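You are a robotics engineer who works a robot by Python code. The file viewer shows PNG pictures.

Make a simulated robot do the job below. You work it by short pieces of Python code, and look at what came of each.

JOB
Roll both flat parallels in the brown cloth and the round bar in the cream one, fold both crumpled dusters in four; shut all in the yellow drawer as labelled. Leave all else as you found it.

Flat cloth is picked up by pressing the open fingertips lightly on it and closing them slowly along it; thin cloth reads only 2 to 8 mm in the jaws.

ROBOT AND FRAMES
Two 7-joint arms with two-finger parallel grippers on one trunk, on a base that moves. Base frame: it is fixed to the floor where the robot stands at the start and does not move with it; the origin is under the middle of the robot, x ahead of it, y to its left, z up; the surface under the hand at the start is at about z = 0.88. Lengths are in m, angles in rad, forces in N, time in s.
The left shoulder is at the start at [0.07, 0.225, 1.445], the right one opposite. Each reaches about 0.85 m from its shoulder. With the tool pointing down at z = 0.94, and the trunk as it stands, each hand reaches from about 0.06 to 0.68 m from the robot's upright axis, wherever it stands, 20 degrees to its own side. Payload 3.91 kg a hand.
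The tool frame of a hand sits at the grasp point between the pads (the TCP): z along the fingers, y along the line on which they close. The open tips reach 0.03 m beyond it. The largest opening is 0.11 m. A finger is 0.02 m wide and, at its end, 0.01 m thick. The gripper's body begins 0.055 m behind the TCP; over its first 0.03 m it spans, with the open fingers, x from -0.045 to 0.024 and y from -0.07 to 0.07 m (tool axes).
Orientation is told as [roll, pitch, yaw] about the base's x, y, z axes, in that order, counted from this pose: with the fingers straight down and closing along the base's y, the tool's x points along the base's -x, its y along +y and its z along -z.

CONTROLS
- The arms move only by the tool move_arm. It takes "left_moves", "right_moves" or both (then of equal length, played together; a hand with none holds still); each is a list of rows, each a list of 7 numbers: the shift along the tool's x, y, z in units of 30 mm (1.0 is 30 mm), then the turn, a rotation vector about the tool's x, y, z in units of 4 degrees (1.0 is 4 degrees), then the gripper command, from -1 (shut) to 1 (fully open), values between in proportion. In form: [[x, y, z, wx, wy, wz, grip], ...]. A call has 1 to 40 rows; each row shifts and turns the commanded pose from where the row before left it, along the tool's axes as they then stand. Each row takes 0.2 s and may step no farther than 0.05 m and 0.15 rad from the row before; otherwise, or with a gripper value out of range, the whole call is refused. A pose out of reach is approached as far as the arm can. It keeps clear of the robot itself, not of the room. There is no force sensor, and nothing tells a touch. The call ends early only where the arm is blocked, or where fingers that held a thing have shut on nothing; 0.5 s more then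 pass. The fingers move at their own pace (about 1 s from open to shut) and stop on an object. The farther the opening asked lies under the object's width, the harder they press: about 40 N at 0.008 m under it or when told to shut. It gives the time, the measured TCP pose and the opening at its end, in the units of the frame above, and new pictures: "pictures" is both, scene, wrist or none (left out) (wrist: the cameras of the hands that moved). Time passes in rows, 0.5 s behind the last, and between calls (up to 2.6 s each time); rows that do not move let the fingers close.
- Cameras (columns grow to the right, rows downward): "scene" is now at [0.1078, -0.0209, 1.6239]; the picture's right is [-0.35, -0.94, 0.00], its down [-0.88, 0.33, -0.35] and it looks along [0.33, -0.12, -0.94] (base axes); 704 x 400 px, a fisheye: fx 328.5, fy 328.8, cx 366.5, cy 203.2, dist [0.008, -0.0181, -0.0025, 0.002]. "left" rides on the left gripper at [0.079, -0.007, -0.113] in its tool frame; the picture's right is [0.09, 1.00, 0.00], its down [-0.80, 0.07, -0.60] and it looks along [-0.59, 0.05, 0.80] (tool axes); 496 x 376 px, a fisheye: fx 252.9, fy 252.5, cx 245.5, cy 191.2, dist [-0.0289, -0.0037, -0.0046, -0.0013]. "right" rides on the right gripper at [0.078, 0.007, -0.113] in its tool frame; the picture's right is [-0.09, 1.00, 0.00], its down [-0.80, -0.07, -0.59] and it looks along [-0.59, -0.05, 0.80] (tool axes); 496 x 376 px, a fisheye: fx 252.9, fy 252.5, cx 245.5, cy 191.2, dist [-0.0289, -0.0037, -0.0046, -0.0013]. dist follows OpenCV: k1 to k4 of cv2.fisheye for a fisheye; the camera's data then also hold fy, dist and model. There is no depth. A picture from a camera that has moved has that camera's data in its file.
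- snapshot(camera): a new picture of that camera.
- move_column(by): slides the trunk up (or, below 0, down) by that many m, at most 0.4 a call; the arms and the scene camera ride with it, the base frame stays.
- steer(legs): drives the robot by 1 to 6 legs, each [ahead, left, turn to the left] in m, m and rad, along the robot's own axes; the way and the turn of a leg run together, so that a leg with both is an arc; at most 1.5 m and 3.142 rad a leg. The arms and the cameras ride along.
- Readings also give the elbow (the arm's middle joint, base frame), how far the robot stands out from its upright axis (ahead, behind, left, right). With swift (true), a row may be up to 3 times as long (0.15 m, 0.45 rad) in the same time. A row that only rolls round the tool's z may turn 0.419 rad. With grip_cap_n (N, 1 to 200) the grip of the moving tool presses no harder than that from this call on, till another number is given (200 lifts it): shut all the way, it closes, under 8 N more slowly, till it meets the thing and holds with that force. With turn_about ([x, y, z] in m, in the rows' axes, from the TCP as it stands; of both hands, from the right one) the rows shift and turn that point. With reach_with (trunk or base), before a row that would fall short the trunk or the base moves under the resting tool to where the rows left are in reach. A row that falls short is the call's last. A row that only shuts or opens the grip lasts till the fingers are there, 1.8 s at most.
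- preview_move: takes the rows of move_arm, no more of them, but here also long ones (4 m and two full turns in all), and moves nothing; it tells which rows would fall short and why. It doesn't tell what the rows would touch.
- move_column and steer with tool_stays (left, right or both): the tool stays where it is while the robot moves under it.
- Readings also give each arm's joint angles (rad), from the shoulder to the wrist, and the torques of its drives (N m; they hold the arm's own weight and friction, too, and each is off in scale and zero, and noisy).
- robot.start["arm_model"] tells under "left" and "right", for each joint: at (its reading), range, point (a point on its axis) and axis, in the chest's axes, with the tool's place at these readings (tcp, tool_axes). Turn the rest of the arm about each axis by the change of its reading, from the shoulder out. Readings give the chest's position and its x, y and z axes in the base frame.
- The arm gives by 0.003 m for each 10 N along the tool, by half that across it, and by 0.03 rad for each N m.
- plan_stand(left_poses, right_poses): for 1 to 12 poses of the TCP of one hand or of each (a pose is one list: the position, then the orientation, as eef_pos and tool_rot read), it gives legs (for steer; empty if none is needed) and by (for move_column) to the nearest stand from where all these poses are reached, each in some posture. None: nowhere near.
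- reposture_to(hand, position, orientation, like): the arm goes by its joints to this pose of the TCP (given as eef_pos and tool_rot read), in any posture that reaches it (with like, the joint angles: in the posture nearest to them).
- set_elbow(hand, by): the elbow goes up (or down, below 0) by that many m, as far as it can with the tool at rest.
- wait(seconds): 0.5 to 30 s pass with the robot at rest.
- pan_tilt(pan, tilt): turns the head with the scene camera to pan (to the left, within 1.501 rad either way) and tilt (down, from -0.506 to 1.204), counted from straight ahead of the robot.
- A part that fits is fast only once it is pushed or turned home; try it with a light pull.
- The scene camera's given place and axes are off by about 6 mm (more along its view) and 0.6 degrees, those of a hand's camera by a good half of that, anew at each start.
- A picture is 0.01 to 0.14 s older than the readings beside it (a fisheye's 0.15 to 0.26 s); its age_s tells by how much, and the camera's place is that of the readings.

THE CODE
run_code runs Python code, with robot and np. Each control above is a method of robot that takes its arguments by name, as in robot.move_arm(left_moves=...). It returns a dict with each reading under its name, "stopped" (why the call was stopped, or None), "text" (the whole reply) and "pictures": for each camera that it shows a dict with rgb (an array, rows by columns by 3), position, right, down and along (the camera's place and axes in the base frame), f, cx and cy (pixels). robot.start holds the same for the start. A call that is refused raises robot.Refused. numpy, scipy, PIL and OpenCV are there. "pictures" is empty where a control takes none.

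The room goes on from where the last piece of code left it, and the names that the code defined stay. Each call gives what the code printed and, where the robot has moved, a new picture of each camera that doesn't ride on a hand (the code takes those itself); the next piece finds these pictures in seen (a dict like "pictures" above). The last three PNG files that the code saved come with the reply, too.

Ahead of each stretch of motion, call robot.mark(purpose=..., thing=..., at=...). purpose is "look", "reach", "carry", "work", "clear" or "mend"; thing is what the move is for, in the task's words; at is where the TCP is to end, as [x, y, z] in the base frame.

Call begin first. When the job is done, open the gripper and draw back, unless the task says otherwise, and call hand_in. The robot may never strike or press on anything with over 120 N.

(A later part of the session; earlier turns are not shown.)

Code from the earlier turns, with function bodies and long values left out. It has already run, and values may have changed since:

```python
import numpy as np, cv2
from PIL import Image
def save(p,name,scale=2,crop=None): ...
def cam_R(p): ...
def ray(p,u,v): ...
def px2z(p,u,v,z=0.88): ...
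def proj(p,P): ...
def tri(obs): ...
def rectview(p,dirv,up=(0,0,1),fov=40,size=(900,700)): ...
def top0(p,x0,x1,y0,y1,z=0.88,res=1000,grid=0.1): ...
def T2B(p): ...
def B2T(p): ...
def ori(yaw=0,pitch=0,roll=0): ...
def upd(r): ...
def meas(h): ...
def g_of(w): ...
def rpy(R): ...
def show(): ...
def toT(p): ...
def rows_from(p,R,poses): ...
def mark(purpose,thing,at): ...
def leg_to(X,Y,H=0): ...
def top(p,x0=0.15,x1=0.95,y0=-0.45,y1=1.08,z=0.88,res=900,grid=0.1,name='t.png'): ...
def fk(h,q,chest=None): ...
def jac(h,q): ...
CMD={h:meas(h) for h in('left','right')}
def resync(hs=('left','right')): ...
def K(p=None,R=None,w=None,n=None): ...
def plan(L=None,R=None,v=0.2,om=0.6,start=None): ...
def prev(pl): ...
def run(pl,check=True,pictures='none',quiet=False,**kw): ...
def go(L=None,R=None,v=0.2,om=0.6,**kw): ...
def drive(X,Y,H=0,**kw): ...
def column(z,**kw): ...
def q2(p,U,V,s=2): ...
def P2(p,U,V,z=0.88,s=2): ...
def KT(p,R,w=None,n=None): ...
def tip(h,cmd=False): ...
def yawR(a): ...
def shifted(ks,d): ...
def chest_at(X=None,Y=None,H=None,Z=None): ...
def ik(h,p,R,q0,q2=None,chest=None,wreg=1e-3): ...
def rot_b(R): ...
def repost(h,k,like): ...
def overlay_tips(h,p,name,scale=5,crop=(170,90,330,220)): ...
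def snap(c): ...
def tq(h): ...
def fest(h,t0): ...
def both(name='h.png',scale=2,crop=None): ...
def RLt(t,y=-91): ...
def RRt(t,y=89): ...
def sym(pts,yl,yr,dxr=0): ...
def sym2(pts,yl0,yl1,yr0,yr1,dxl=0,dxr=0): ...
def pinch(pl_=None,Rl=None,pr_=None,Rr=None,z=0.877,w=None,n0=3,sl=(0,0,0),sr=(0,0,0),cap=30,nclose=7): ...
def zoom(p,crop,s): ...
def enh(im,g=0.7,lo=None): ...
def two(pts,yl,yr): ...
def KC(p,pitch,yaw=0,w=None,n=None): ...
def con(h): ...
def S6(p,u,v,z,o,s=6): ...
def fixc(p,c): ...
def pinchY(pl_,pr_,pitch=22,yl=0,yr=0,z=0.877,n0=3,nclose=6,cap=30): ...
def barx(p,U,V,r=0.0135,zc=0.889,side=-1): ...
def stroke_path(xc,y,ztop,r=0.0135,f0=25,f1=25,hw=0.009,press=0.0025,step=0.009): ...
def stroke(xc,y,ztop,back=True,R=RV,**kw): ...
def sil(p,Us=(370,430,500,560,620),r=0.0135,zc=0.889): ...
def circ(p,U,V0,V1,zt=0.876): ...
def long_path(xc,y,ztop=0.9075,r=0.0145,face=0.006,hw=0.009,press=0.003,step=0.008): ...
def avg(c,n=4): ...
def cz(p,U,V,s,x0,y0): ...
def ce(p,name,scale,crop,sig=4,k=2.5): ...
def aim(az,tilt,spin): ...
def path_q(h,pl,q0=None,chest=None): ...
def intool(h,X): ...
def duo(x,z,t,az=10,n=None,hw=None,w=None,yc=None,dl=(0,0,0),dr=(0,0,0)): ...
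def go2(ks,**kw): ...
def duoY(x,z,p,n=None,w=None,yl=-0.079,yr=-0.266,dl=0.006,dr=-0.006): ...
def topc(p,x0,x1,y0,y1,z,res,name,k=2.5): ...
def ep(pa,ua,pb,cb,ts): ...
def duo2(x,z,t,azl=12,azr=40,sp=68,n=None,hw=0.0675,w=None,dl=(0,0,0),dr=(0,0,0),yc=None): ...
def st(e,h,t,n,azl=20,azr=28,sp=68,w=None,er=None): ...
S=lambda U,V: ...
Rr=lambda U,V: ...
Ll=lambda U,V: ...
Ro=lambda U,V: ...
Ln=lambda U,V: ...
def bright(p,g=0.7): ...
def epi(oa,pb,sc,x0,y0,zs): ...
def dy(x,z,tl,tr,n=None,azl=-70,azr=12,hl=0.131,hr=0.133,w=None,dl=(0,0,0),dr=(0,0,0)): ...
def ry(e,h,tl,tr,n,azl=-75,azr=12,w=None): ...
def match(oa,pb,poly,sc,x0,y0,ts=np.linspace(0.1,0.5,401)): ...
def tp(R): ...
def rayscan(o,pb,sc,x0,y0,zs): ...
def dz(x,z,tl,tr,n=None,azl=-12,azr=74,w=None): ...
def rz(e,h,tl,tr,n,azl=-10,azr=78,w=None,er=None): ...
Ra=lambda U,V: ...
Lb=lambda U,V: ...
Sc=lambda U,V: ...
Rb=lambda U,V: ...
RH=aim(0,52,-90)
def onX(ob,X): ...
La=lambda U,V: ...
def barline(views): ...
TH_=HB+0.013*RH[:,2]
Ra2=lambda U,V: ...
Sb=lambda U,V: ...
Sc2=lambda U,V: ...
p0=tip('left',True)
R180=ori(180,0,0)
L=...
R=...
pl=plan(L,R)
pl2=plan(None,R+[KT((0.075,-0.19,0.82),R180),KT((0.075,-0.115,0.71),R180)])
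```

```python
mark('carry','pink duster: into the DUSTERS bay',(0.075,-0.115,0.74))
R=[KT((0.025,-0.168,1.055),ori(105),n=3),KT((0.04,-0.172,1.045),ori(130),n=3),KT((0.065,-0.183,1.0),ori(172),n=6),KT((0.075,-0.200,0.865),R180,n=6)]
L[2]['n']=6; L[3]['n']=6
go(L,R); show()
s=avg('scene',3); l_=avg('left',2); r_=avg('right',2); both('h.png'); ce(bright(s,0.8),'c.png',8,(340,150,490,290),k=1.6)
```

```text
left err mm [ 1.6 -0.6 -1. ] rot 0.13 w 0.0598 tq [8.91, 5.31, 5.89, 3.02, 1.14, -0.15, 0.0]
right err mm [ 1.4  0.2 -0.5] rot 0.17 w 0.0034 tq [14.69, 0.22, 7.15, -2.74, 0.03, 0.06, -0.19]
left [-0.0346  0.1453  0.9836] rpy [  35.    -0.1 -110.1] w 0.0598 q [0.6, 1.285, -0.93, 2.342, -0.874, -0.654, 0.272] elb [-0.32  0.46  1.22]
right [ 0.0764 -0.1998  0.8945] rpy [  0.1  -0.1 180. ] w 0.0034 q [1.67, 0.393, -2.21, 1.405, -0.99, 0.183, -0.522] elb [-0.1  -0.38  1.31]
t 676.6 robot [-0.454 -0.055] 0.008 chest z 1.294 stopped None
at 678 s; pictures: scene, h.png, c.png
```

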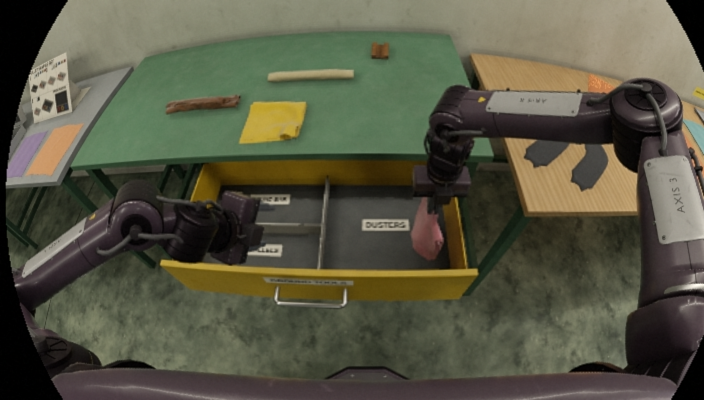

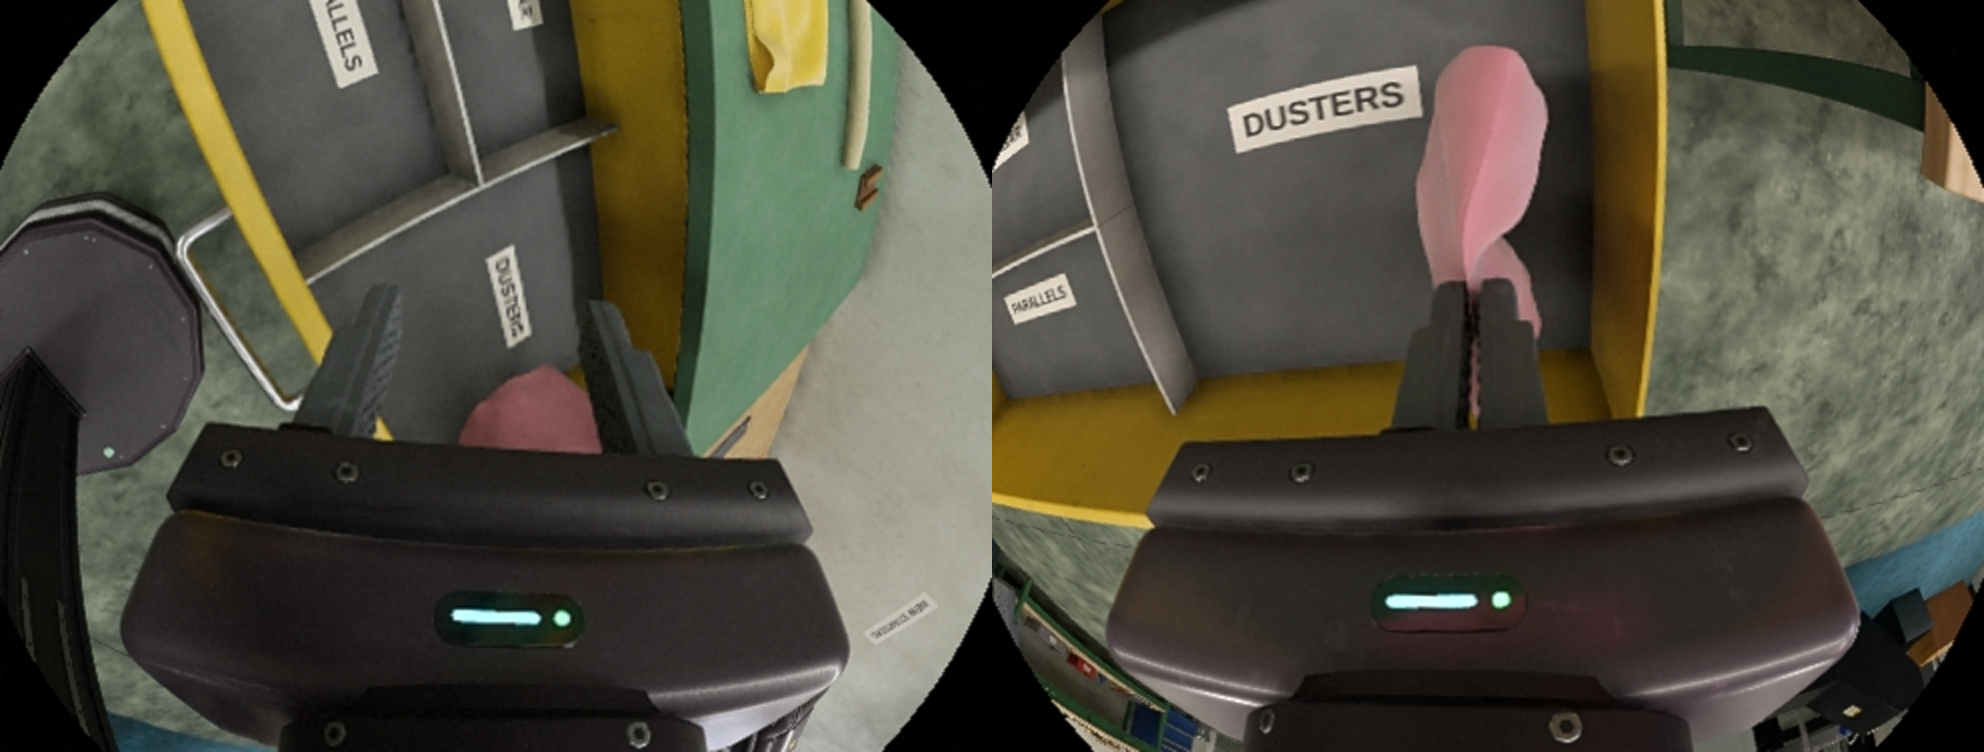

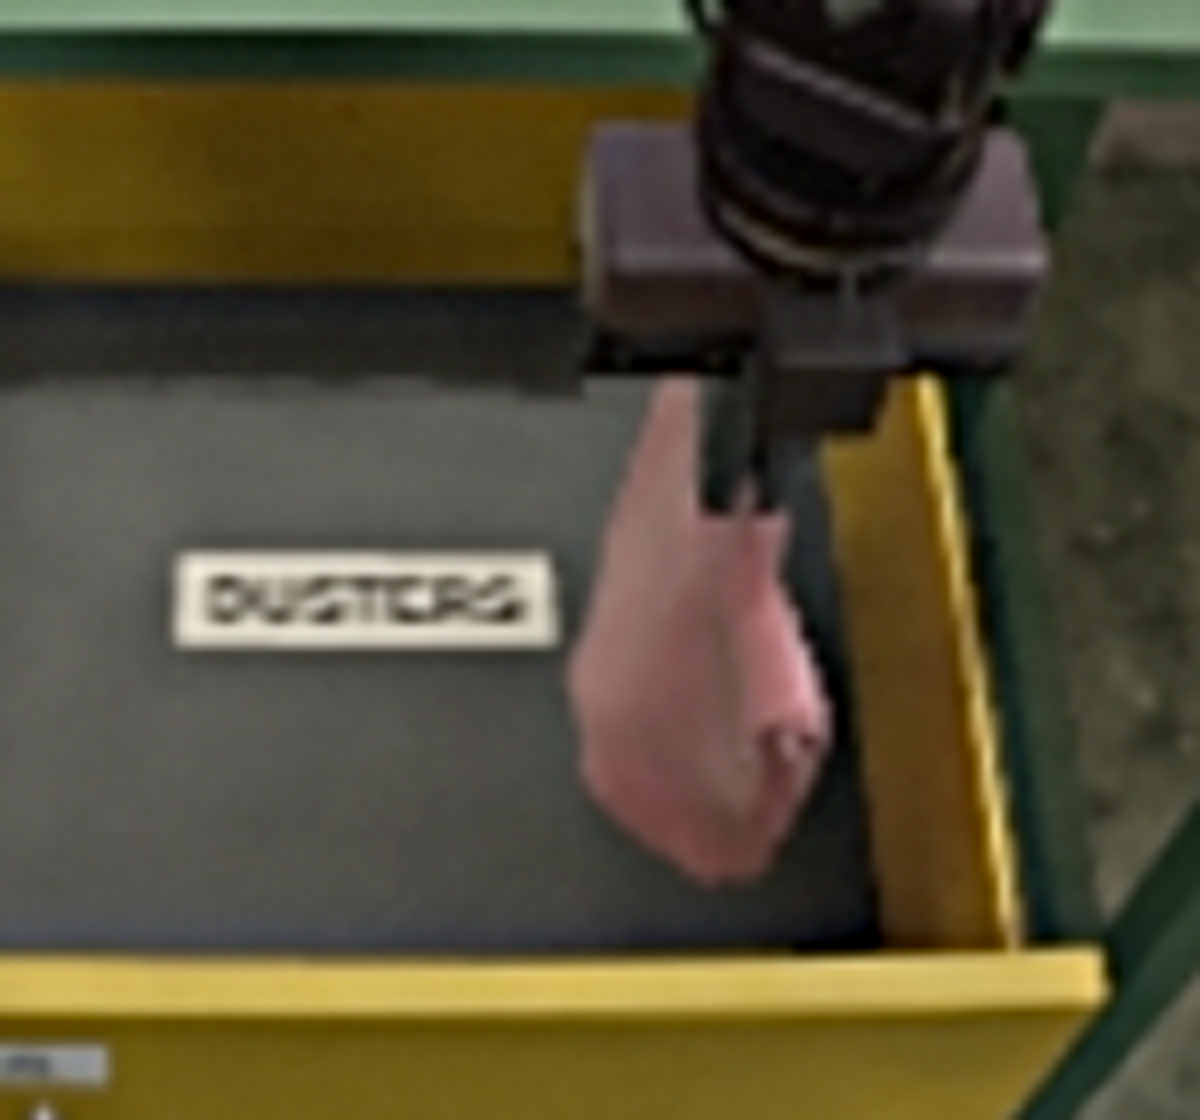

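```python
show()
s=snap('scene'); save(s['rgb'] if isinstance(s,dict) else s,'s.png') if False else None
l_,r_=both('b.png')
```

```text
left [-0.0346  0.1453  0.9836] rpy [  35.    -0.1 -110.1] w 0.0598 q [0.6, 1.285, -0.93, 2.342, -0.874, -0.654, 0.272] elb [-0.32  0.46  1.22]
right [ 0.0764 -0.1998  0.8945] rpy [  0.1  -0.1 180. ] w 0.0034 q [1.67, 0.393, -2.21, 1.405, -0.99, 0.183, -0.522] elb [-0.1  -0.38  1.31]
t 676.6 robot [-0.454 -0.055] 0.008 chest z 1.294 stopped None
at 678 s; pictures: b.png
```

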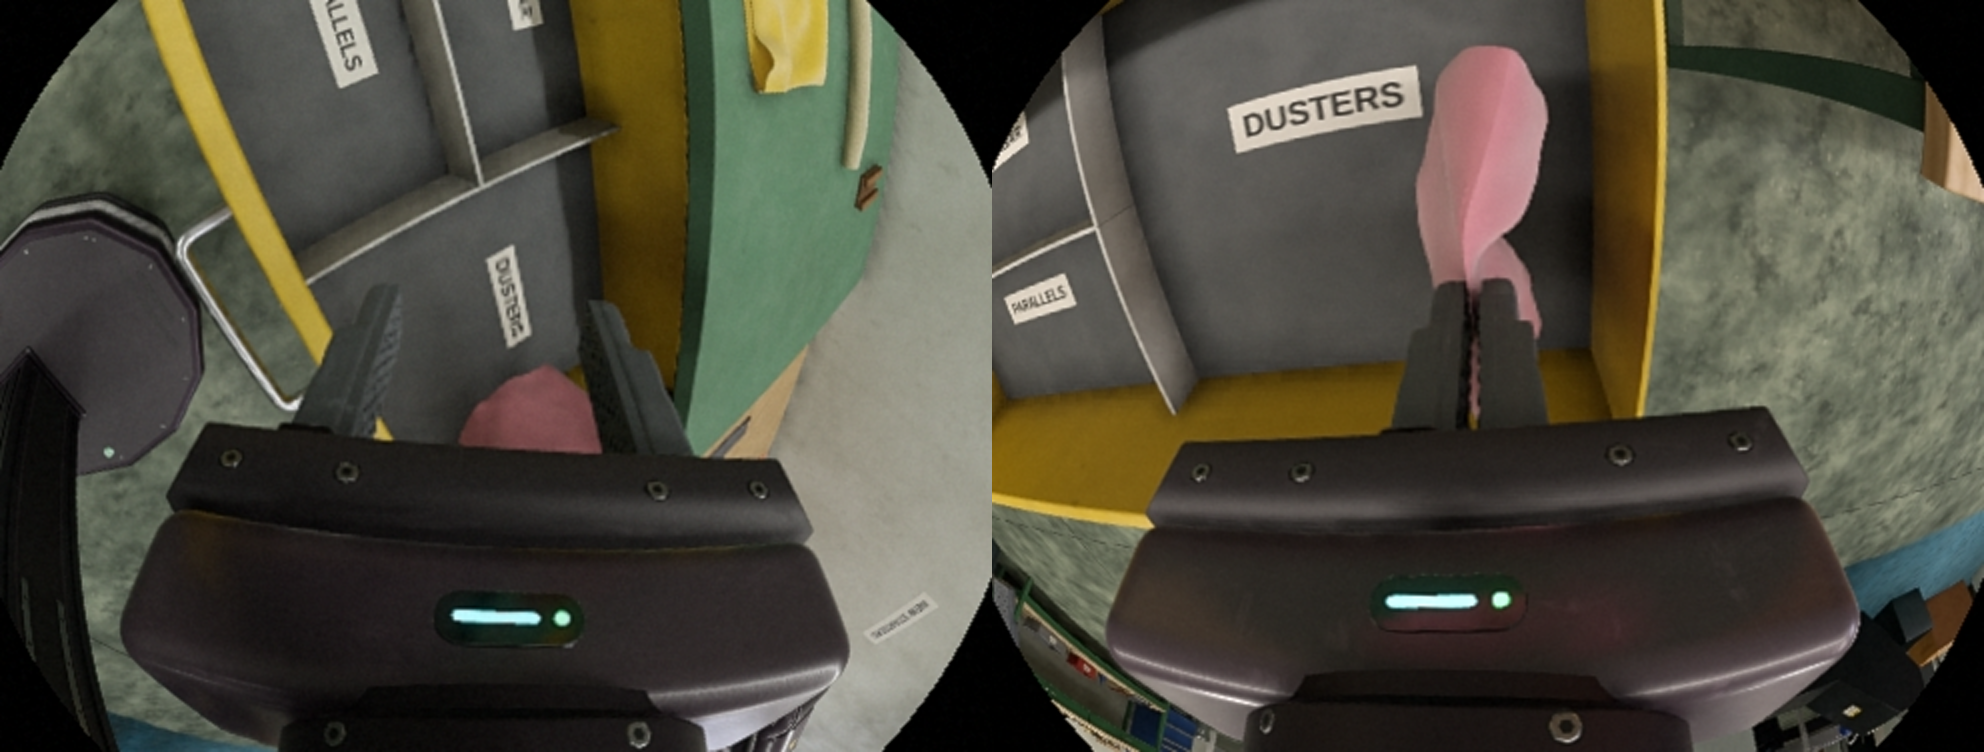

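```python
s=snap('scene')
Image.fromarray(cv2.resize(s['rgb'],None,fx=2,fy=2,interpolation=cv2.INTER_CUBIC)).save('s.png')
```

```text
at 678 s; pictures: s.png
```

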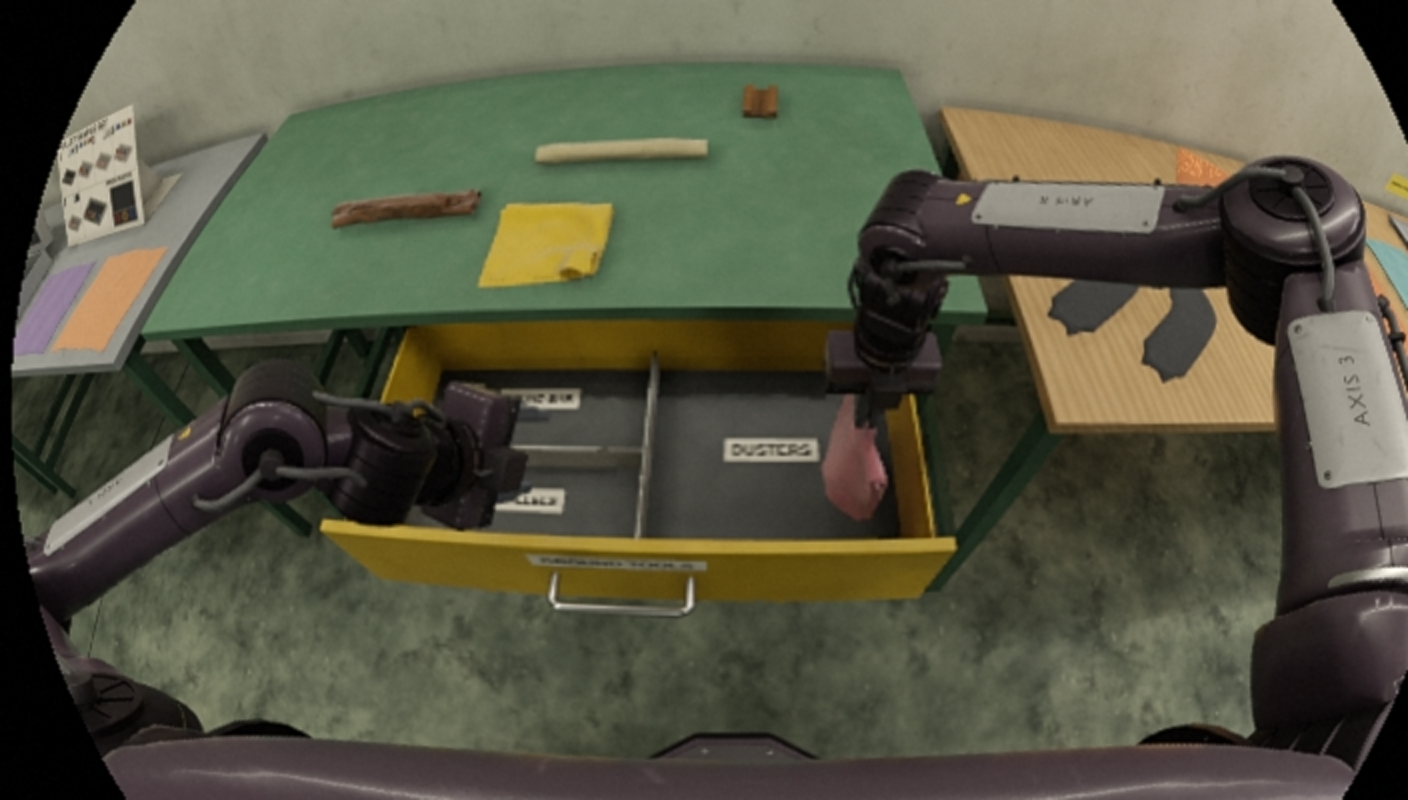

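```python
Lc=[(513,245),(533,337),(508,348),(487,257)]
Rc=[(1227,108),(1416,66),(1423,117),(1237,152)]
Sc=[(724,437),(818,438),(818,462),(724,461)]
for a,b,c in zip(Lc,Rc,Sc):
    print(tri([q2(l_,*a),q2(r_,b[0]-992,b[1])]), tri([q2(l_,*a),q2(r_,b[0]-992,b[1]),q2(s,*c)])[0])
save(s,'s.png',6,(380,170,500,290))
save(r_,'r.png',4,(170,0,330,200))
```

```text
(array([ 0.15605492, -0.03830441,  0.68746131]), [array([-1.2,  1.1]), array([-1.6, -1.7])]) [ 0.15590605 -0.03694898  0.68758136]
(array([ 0.15594624, -0.16826423,  0.69185372]), [array([-0.8,  0.9]), array([-1.3, -1.9])]) [ 0.15538434 -0.16859906  0.69049375]
(array([ 0.12235536, -0.1676162 ,  0.68579643]), [array([-0.9,  1.3]), array([-1.6, -2.3])]) [ 0.12125688 -0.16776599  0.68368176]
(array([ 0.12355024, -0.03755574,  0.68550198]), [array([-1.5,  1.5]), array([-1.9, -2.1])]) [ 0.12228196 -0.03656889  0.68385792]
at 678 s; pictures: s.png, r.png
```

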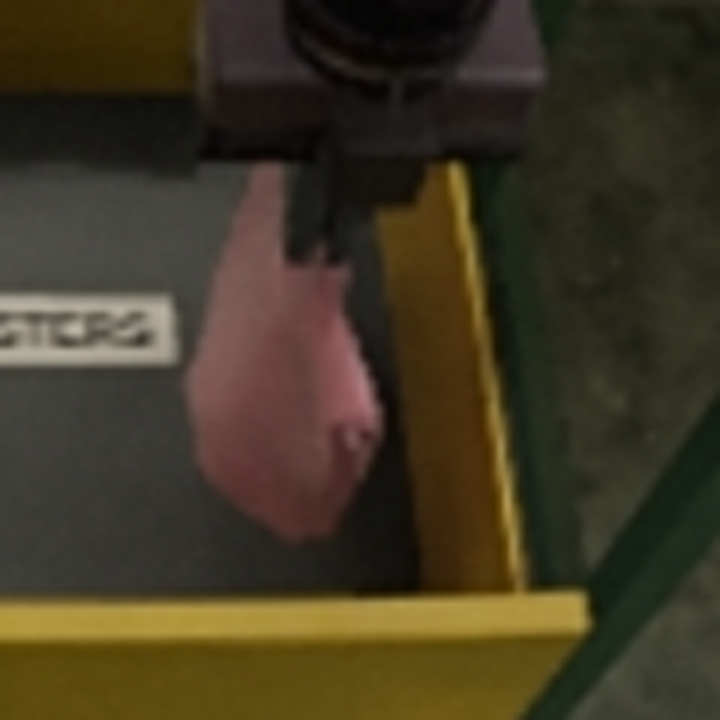

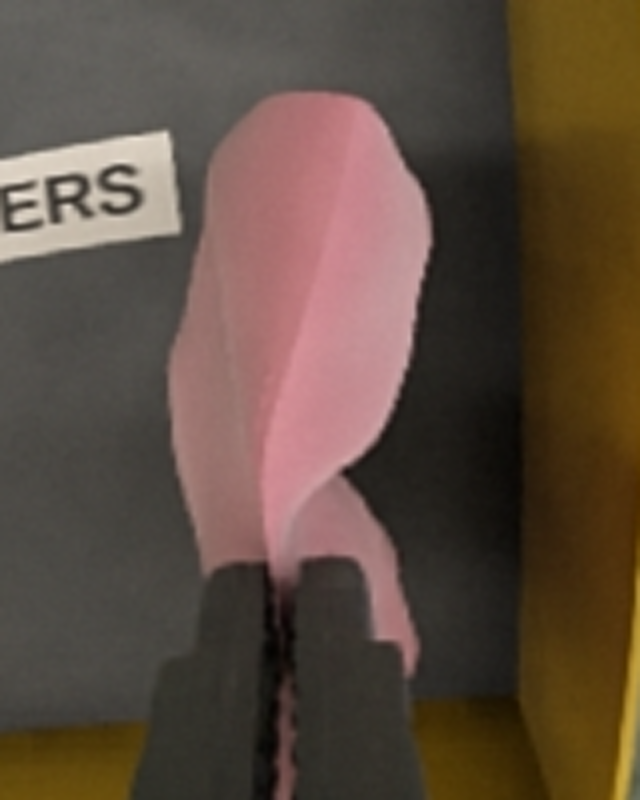

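```python
mark('carry','pink duster',(0.075,-0.11,0.73))
r=go(R=[KT((0.075,-0.212,0.832),R180,n=4),KT((0.075,-0.19,0.80),R180,n=4),KT((0.075,-0.150,0.757),R180,n=6)],v=0.1)
l_,r_=both('b.png'); s=snap('scene'); save(s,'s.png',5,(330,160,500,290))
```

```text
right err mm [ 0.8 -0.3 -0.5] rot 0.21 w 0.0034 tq [15.03, 0.44, 5.99, -2.15, 0.14, -0.05, -0.15]
at 681 s; pictures: scene, b.png, s.png
```

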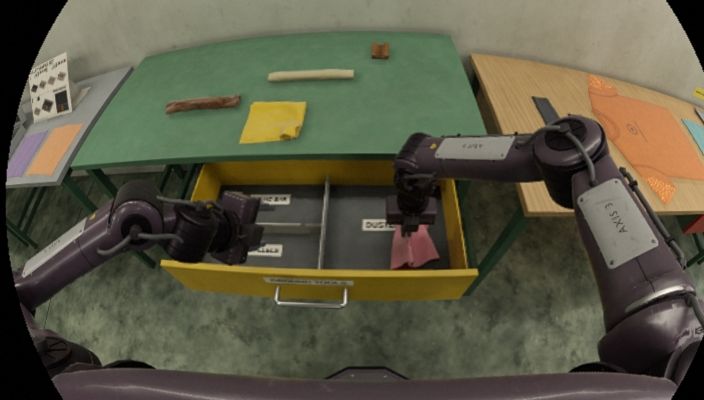

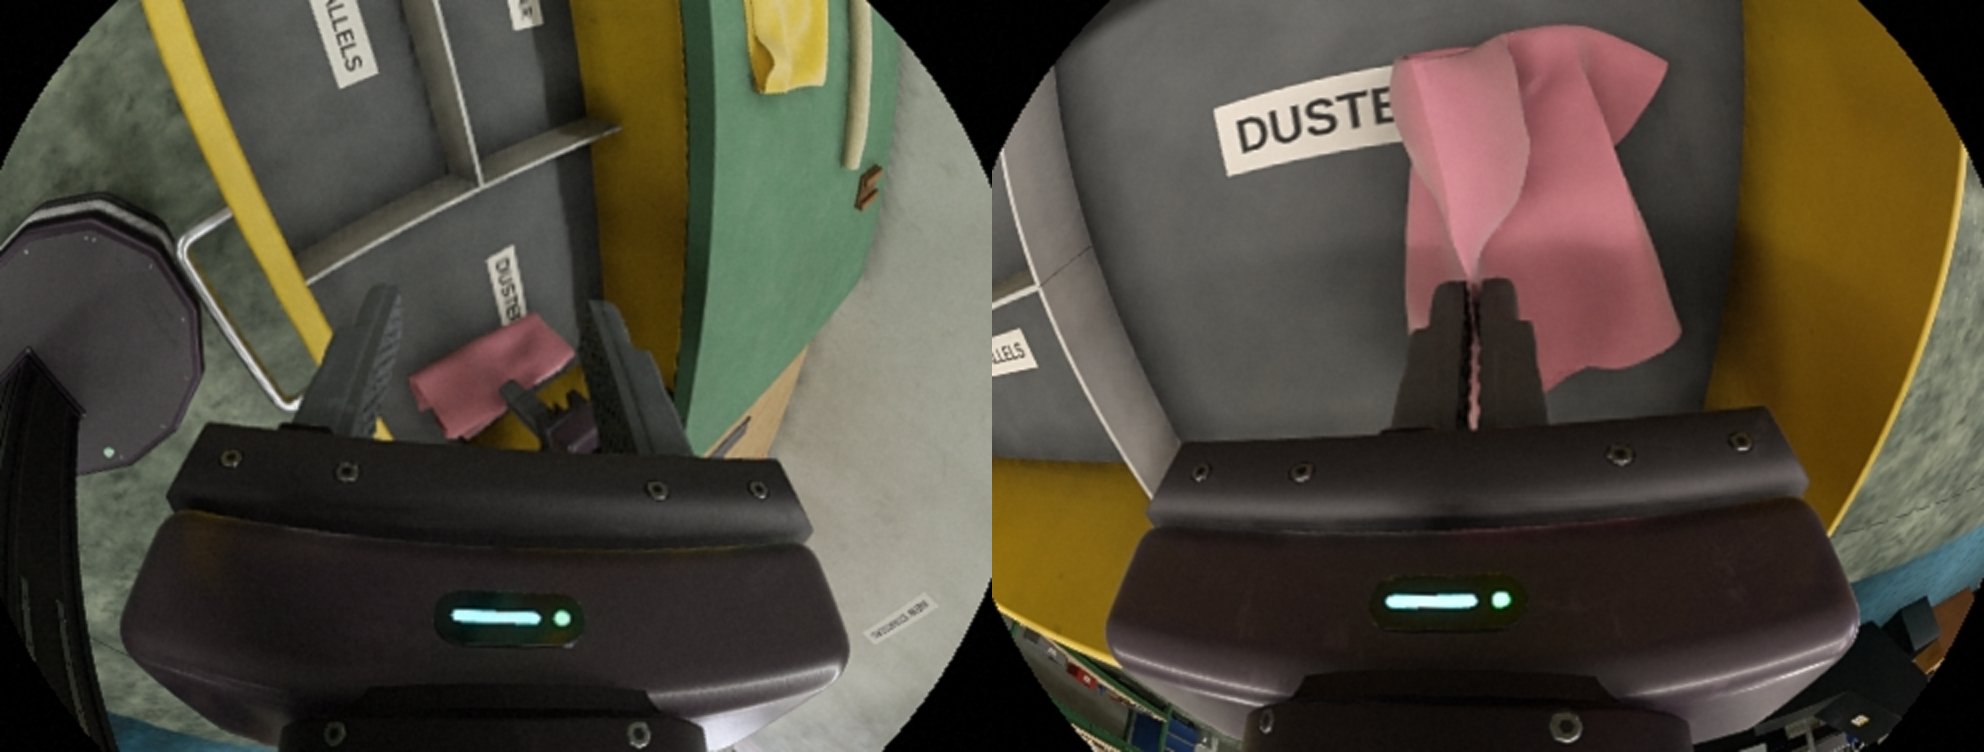

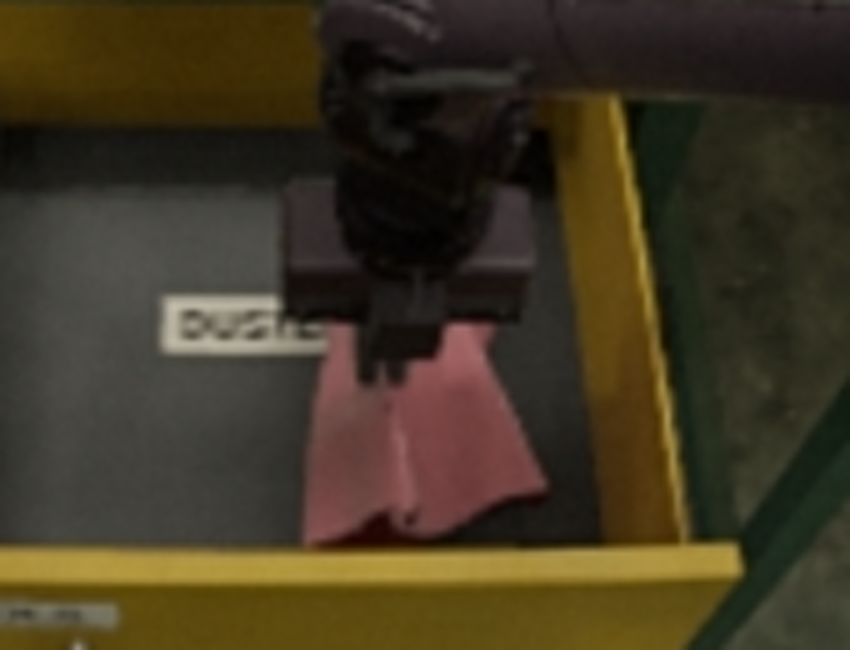

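```python
ra=avg('right',6)
ce(ra,'r.png',6,(180,0,370,210),k=2.0)
for U,V in [(1665,62),(1680,335),(1545,390),(1580,60),(1615,145),(1410,240),(1395,62)]:
    print(U,V,P2(r_,U-992,V,0.69))
```

```text
1665 62 [ 0.1522 -0.2337  0.69  ]
1680 335 [ 0.0162 -0.2496  0.69  ]
1545 390 [-0.0131 -0.1778  0.69  ]
1580 60 [ 0.1515 -0.1975  0.69  ]
1615 145 [ 0.1142 -0.211   0.69  ]
1410 240 [ 0.0769 -0.1201  0.69  ]
1395 62 [ 0.1565 -0.1245  0.69  ]
at 681 s; pictures: r.png
```

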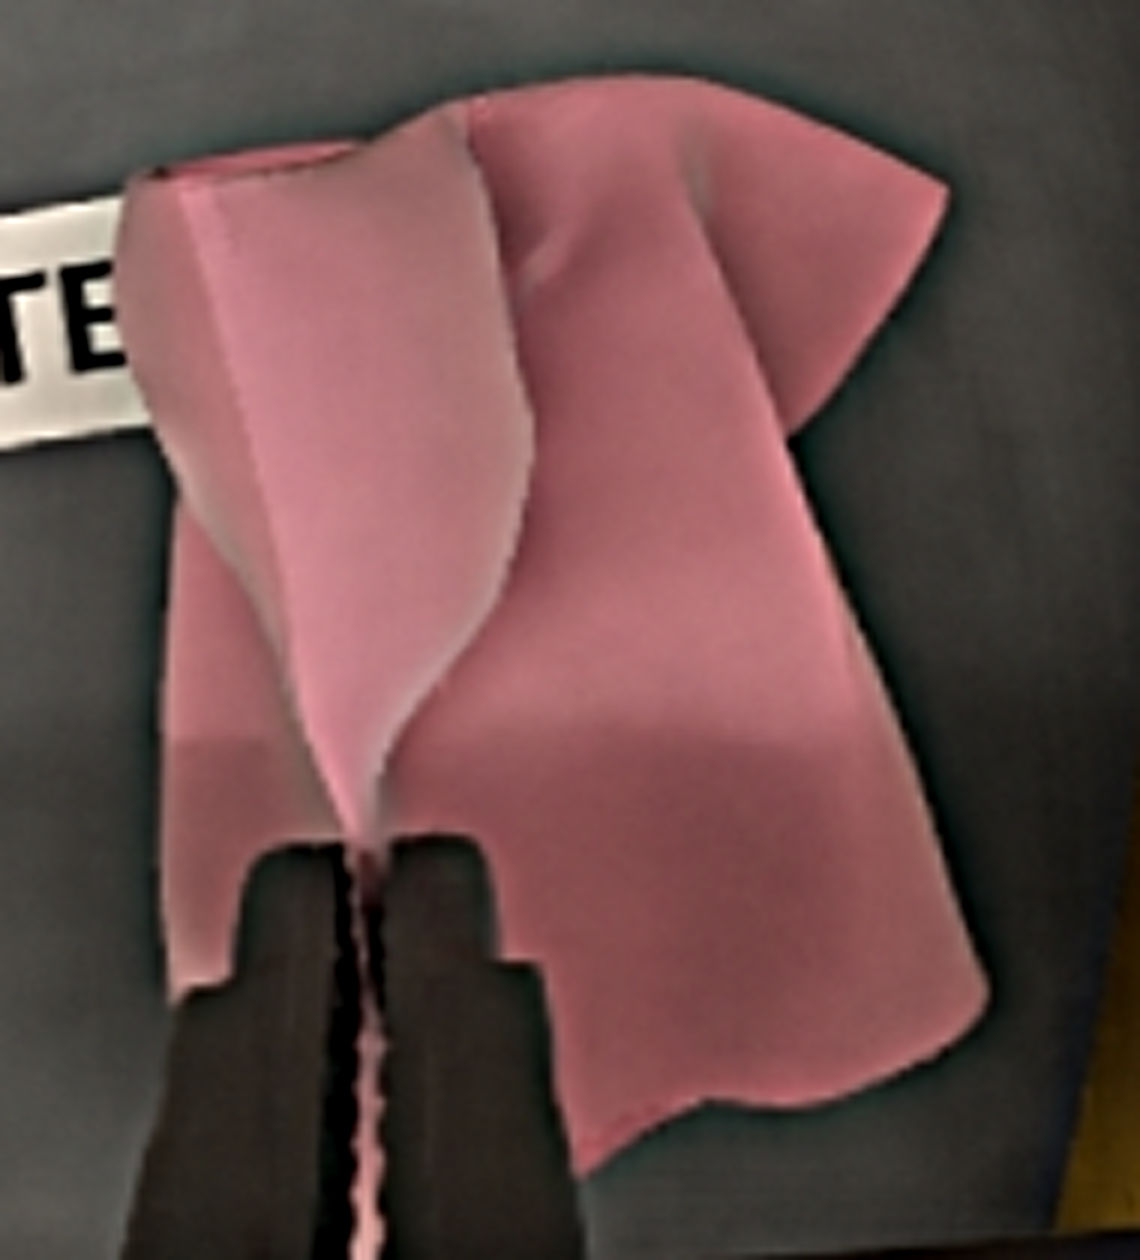

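```python
la=avg('left',6); sa=avg('scene',8)
ce(la,'l.png',10,(190,140,310,230),k=1.8)
ce(sa,'s.png',14,(380,210,460,280),k=1.8)
```

```text
at 681 s; pictures: l.png, s.png
```

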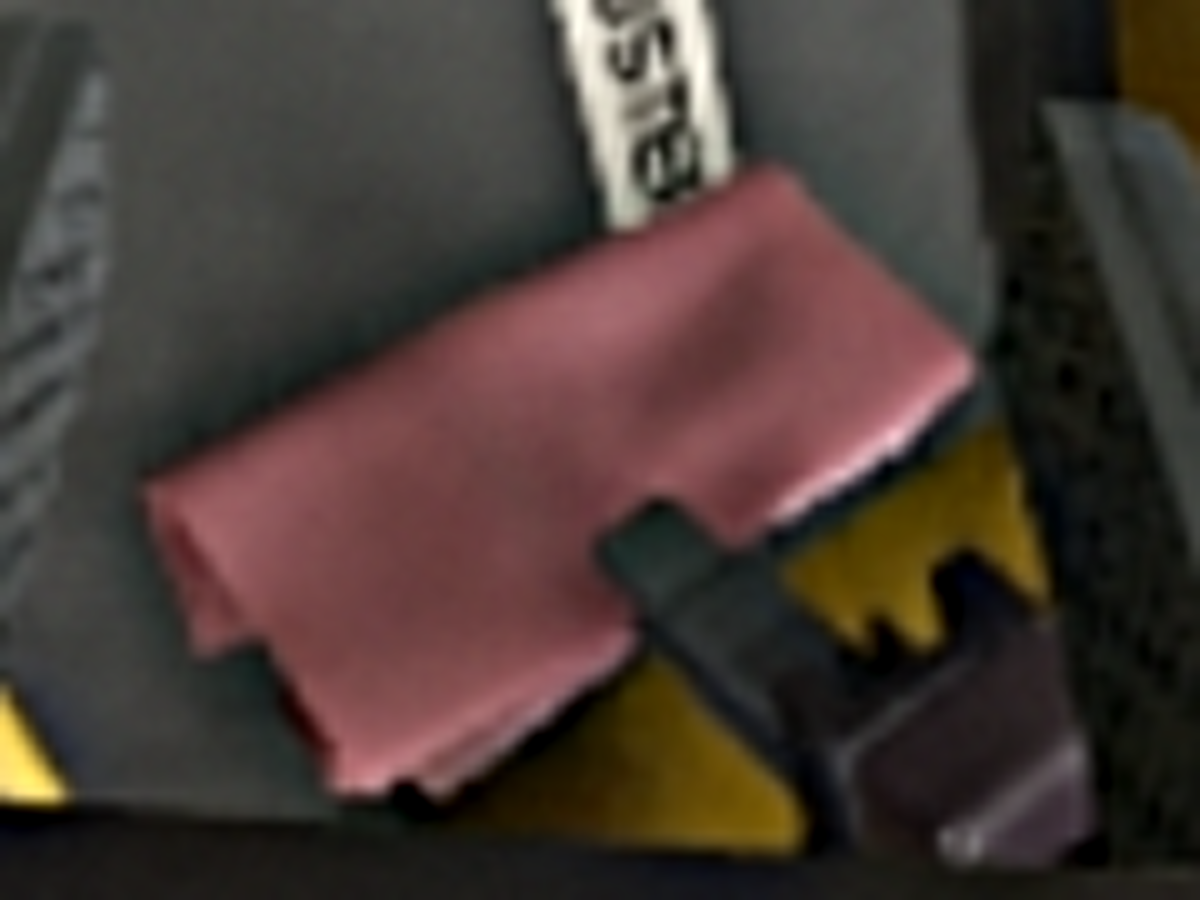

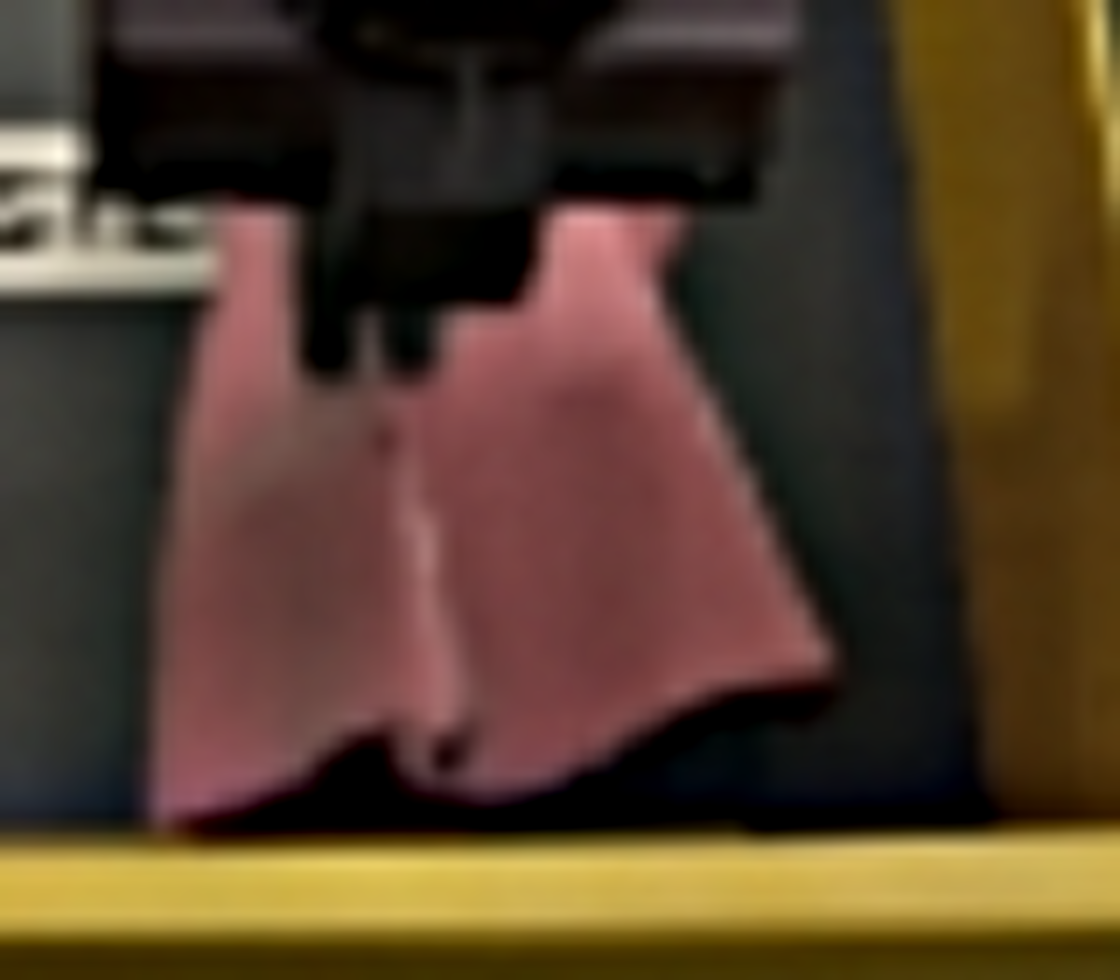

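```python
print(prev(plan(R=[KT((0.075,-0.105,0.788),R180),KT((0.075,-0.055,0.792),R180),KT((0.075,0.0,0.745),R180),KT((0.075,0.035,0.695),R180)],v=0.1)))
mark('carry','pink duster',(0.075,-0.055,0.82))
r=go(R=[KT((0.075,-0.105,0.788),R180,n=5),KT((0.075,-0.060,0.792),R180,n=5)],v=0.1)
l_,r_=both('b.png'); s=snap('scene'); ce(avg('scene',6),'s.png',8,(330,190,460,280),k=1.6)
```

```text
right hand would fall short: row 11, 12, 13, 14 (row 11: the arm would meet the robot's body; short by 0.004 m and 0.0 rad; the last pose is in reach with the trunk moved by -0.15 m; with reach_with the robot looks for a place from which the rows are in reach)
right err mm [ 1.1  0.2 -0.8] rot 0.29 w 0.0034 tq [15.64, -0.37, 5.97, -2.77, 0.1, 0.09, -0.18]
at 684 s; pictures: scene, b.png, s.png
```

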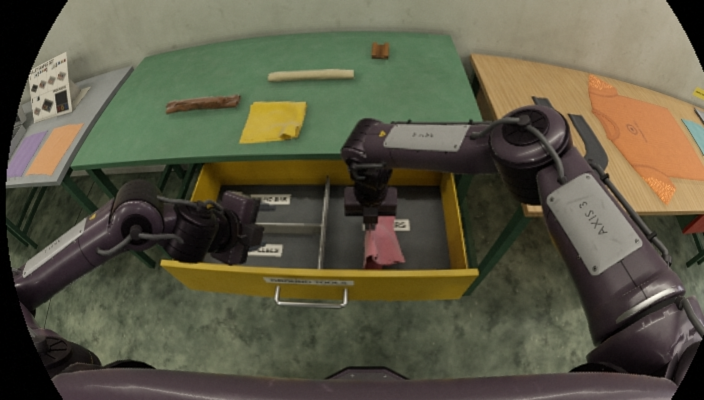

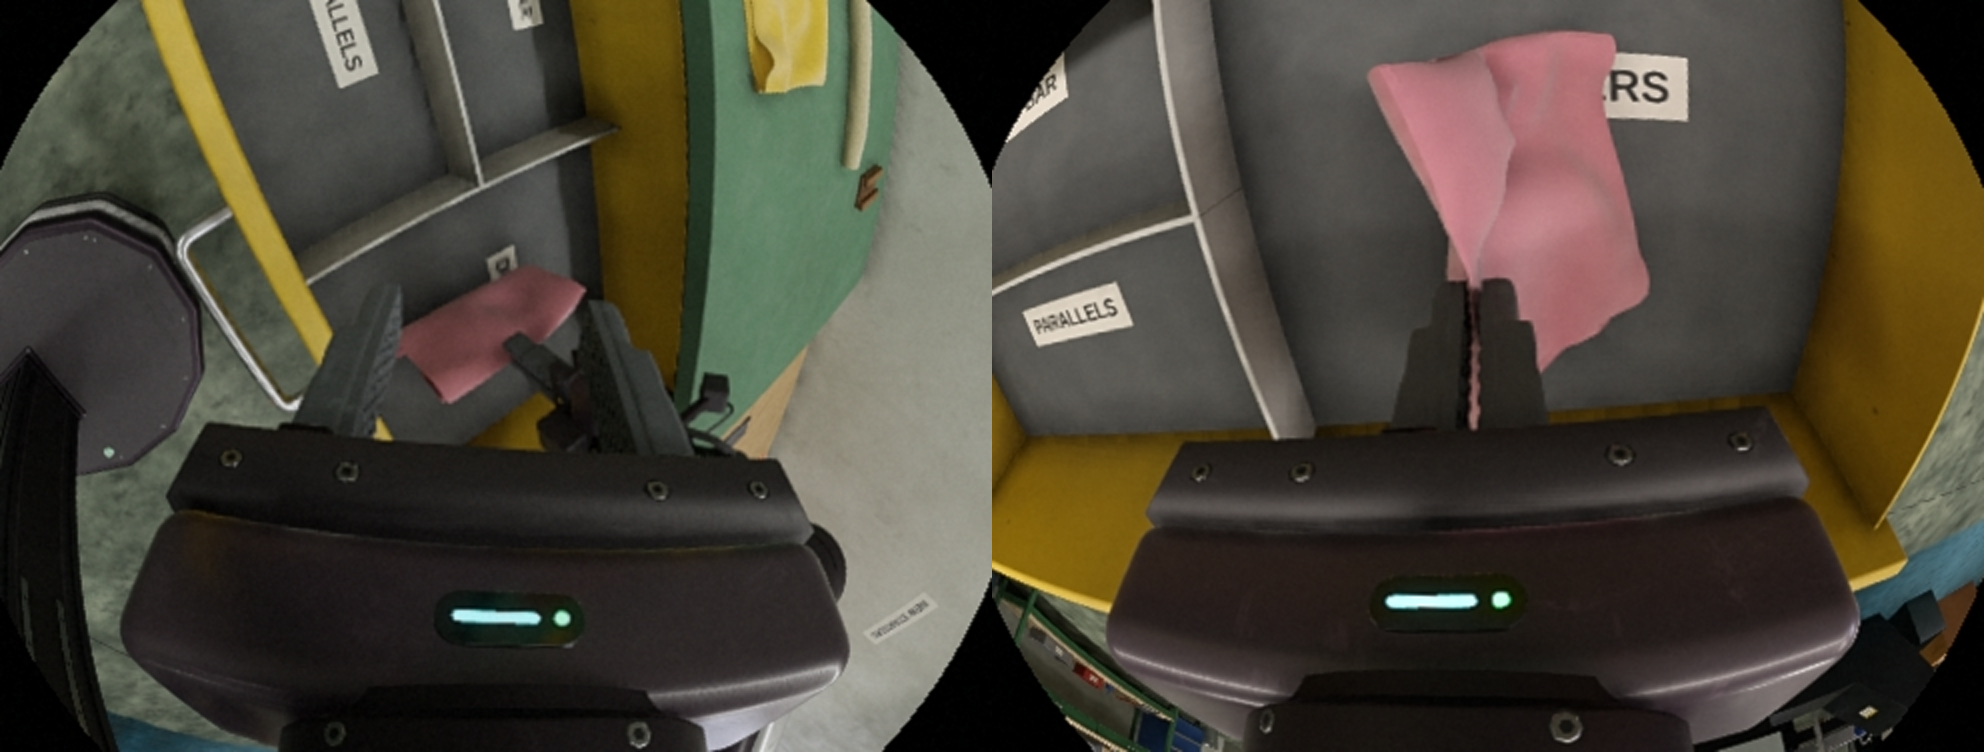

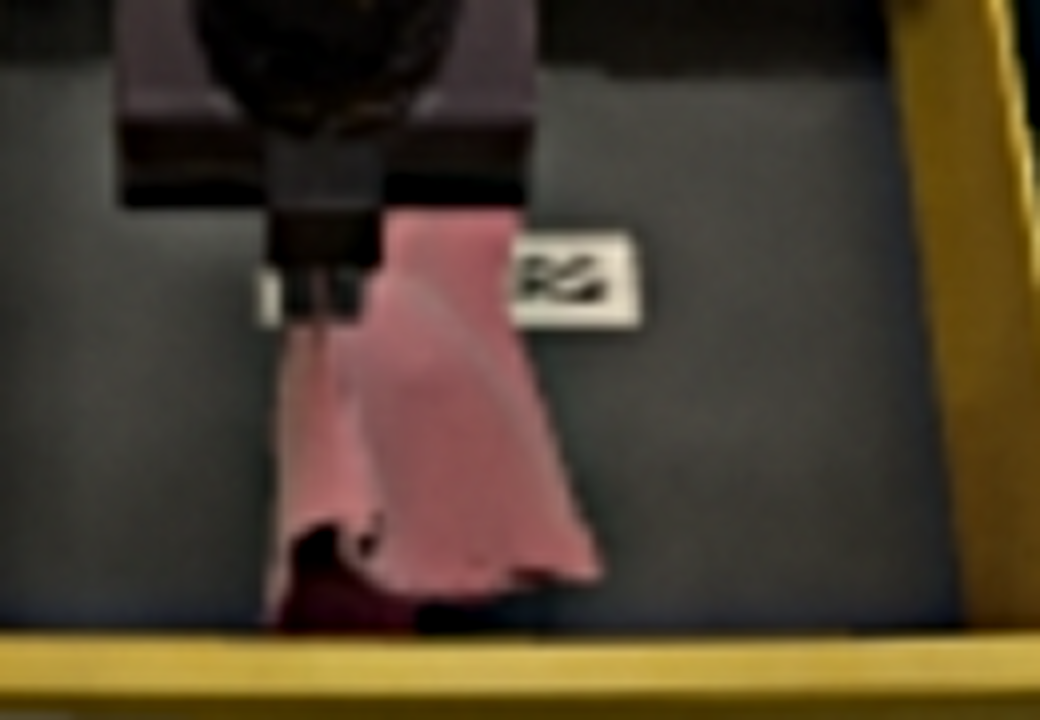

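```python
ra=avg('right',8)
ce(ra,'r.png',6,(175,0,350,200),k=2.2)
for U,V in [(1613,38),(1648,290),(1605,120),(1540,370),(1450,270),(1370,72)]:
    print(U,V,P2(r_,U-992,V,0.69))
la=avg('left',6); ce(la,'l.png',10,(190,120,310,220),k=1.8)
```

```text
1613 38 [ 0.163  -0.1303  0.69  ]
1648 290 [ 0.0252 -0.1508  0.69  ]
1605 120 [ 0.1208 -0.1247  0.69  ]
1540 370 [-0.025 -0.088  0.69 ]
1450 270 [ 0.0449 -0.0421  0.69  ]
1370 72 [ 0.1541 -0.0165  0.69  ]
at 684 s; pictures: r.png, l.png
```

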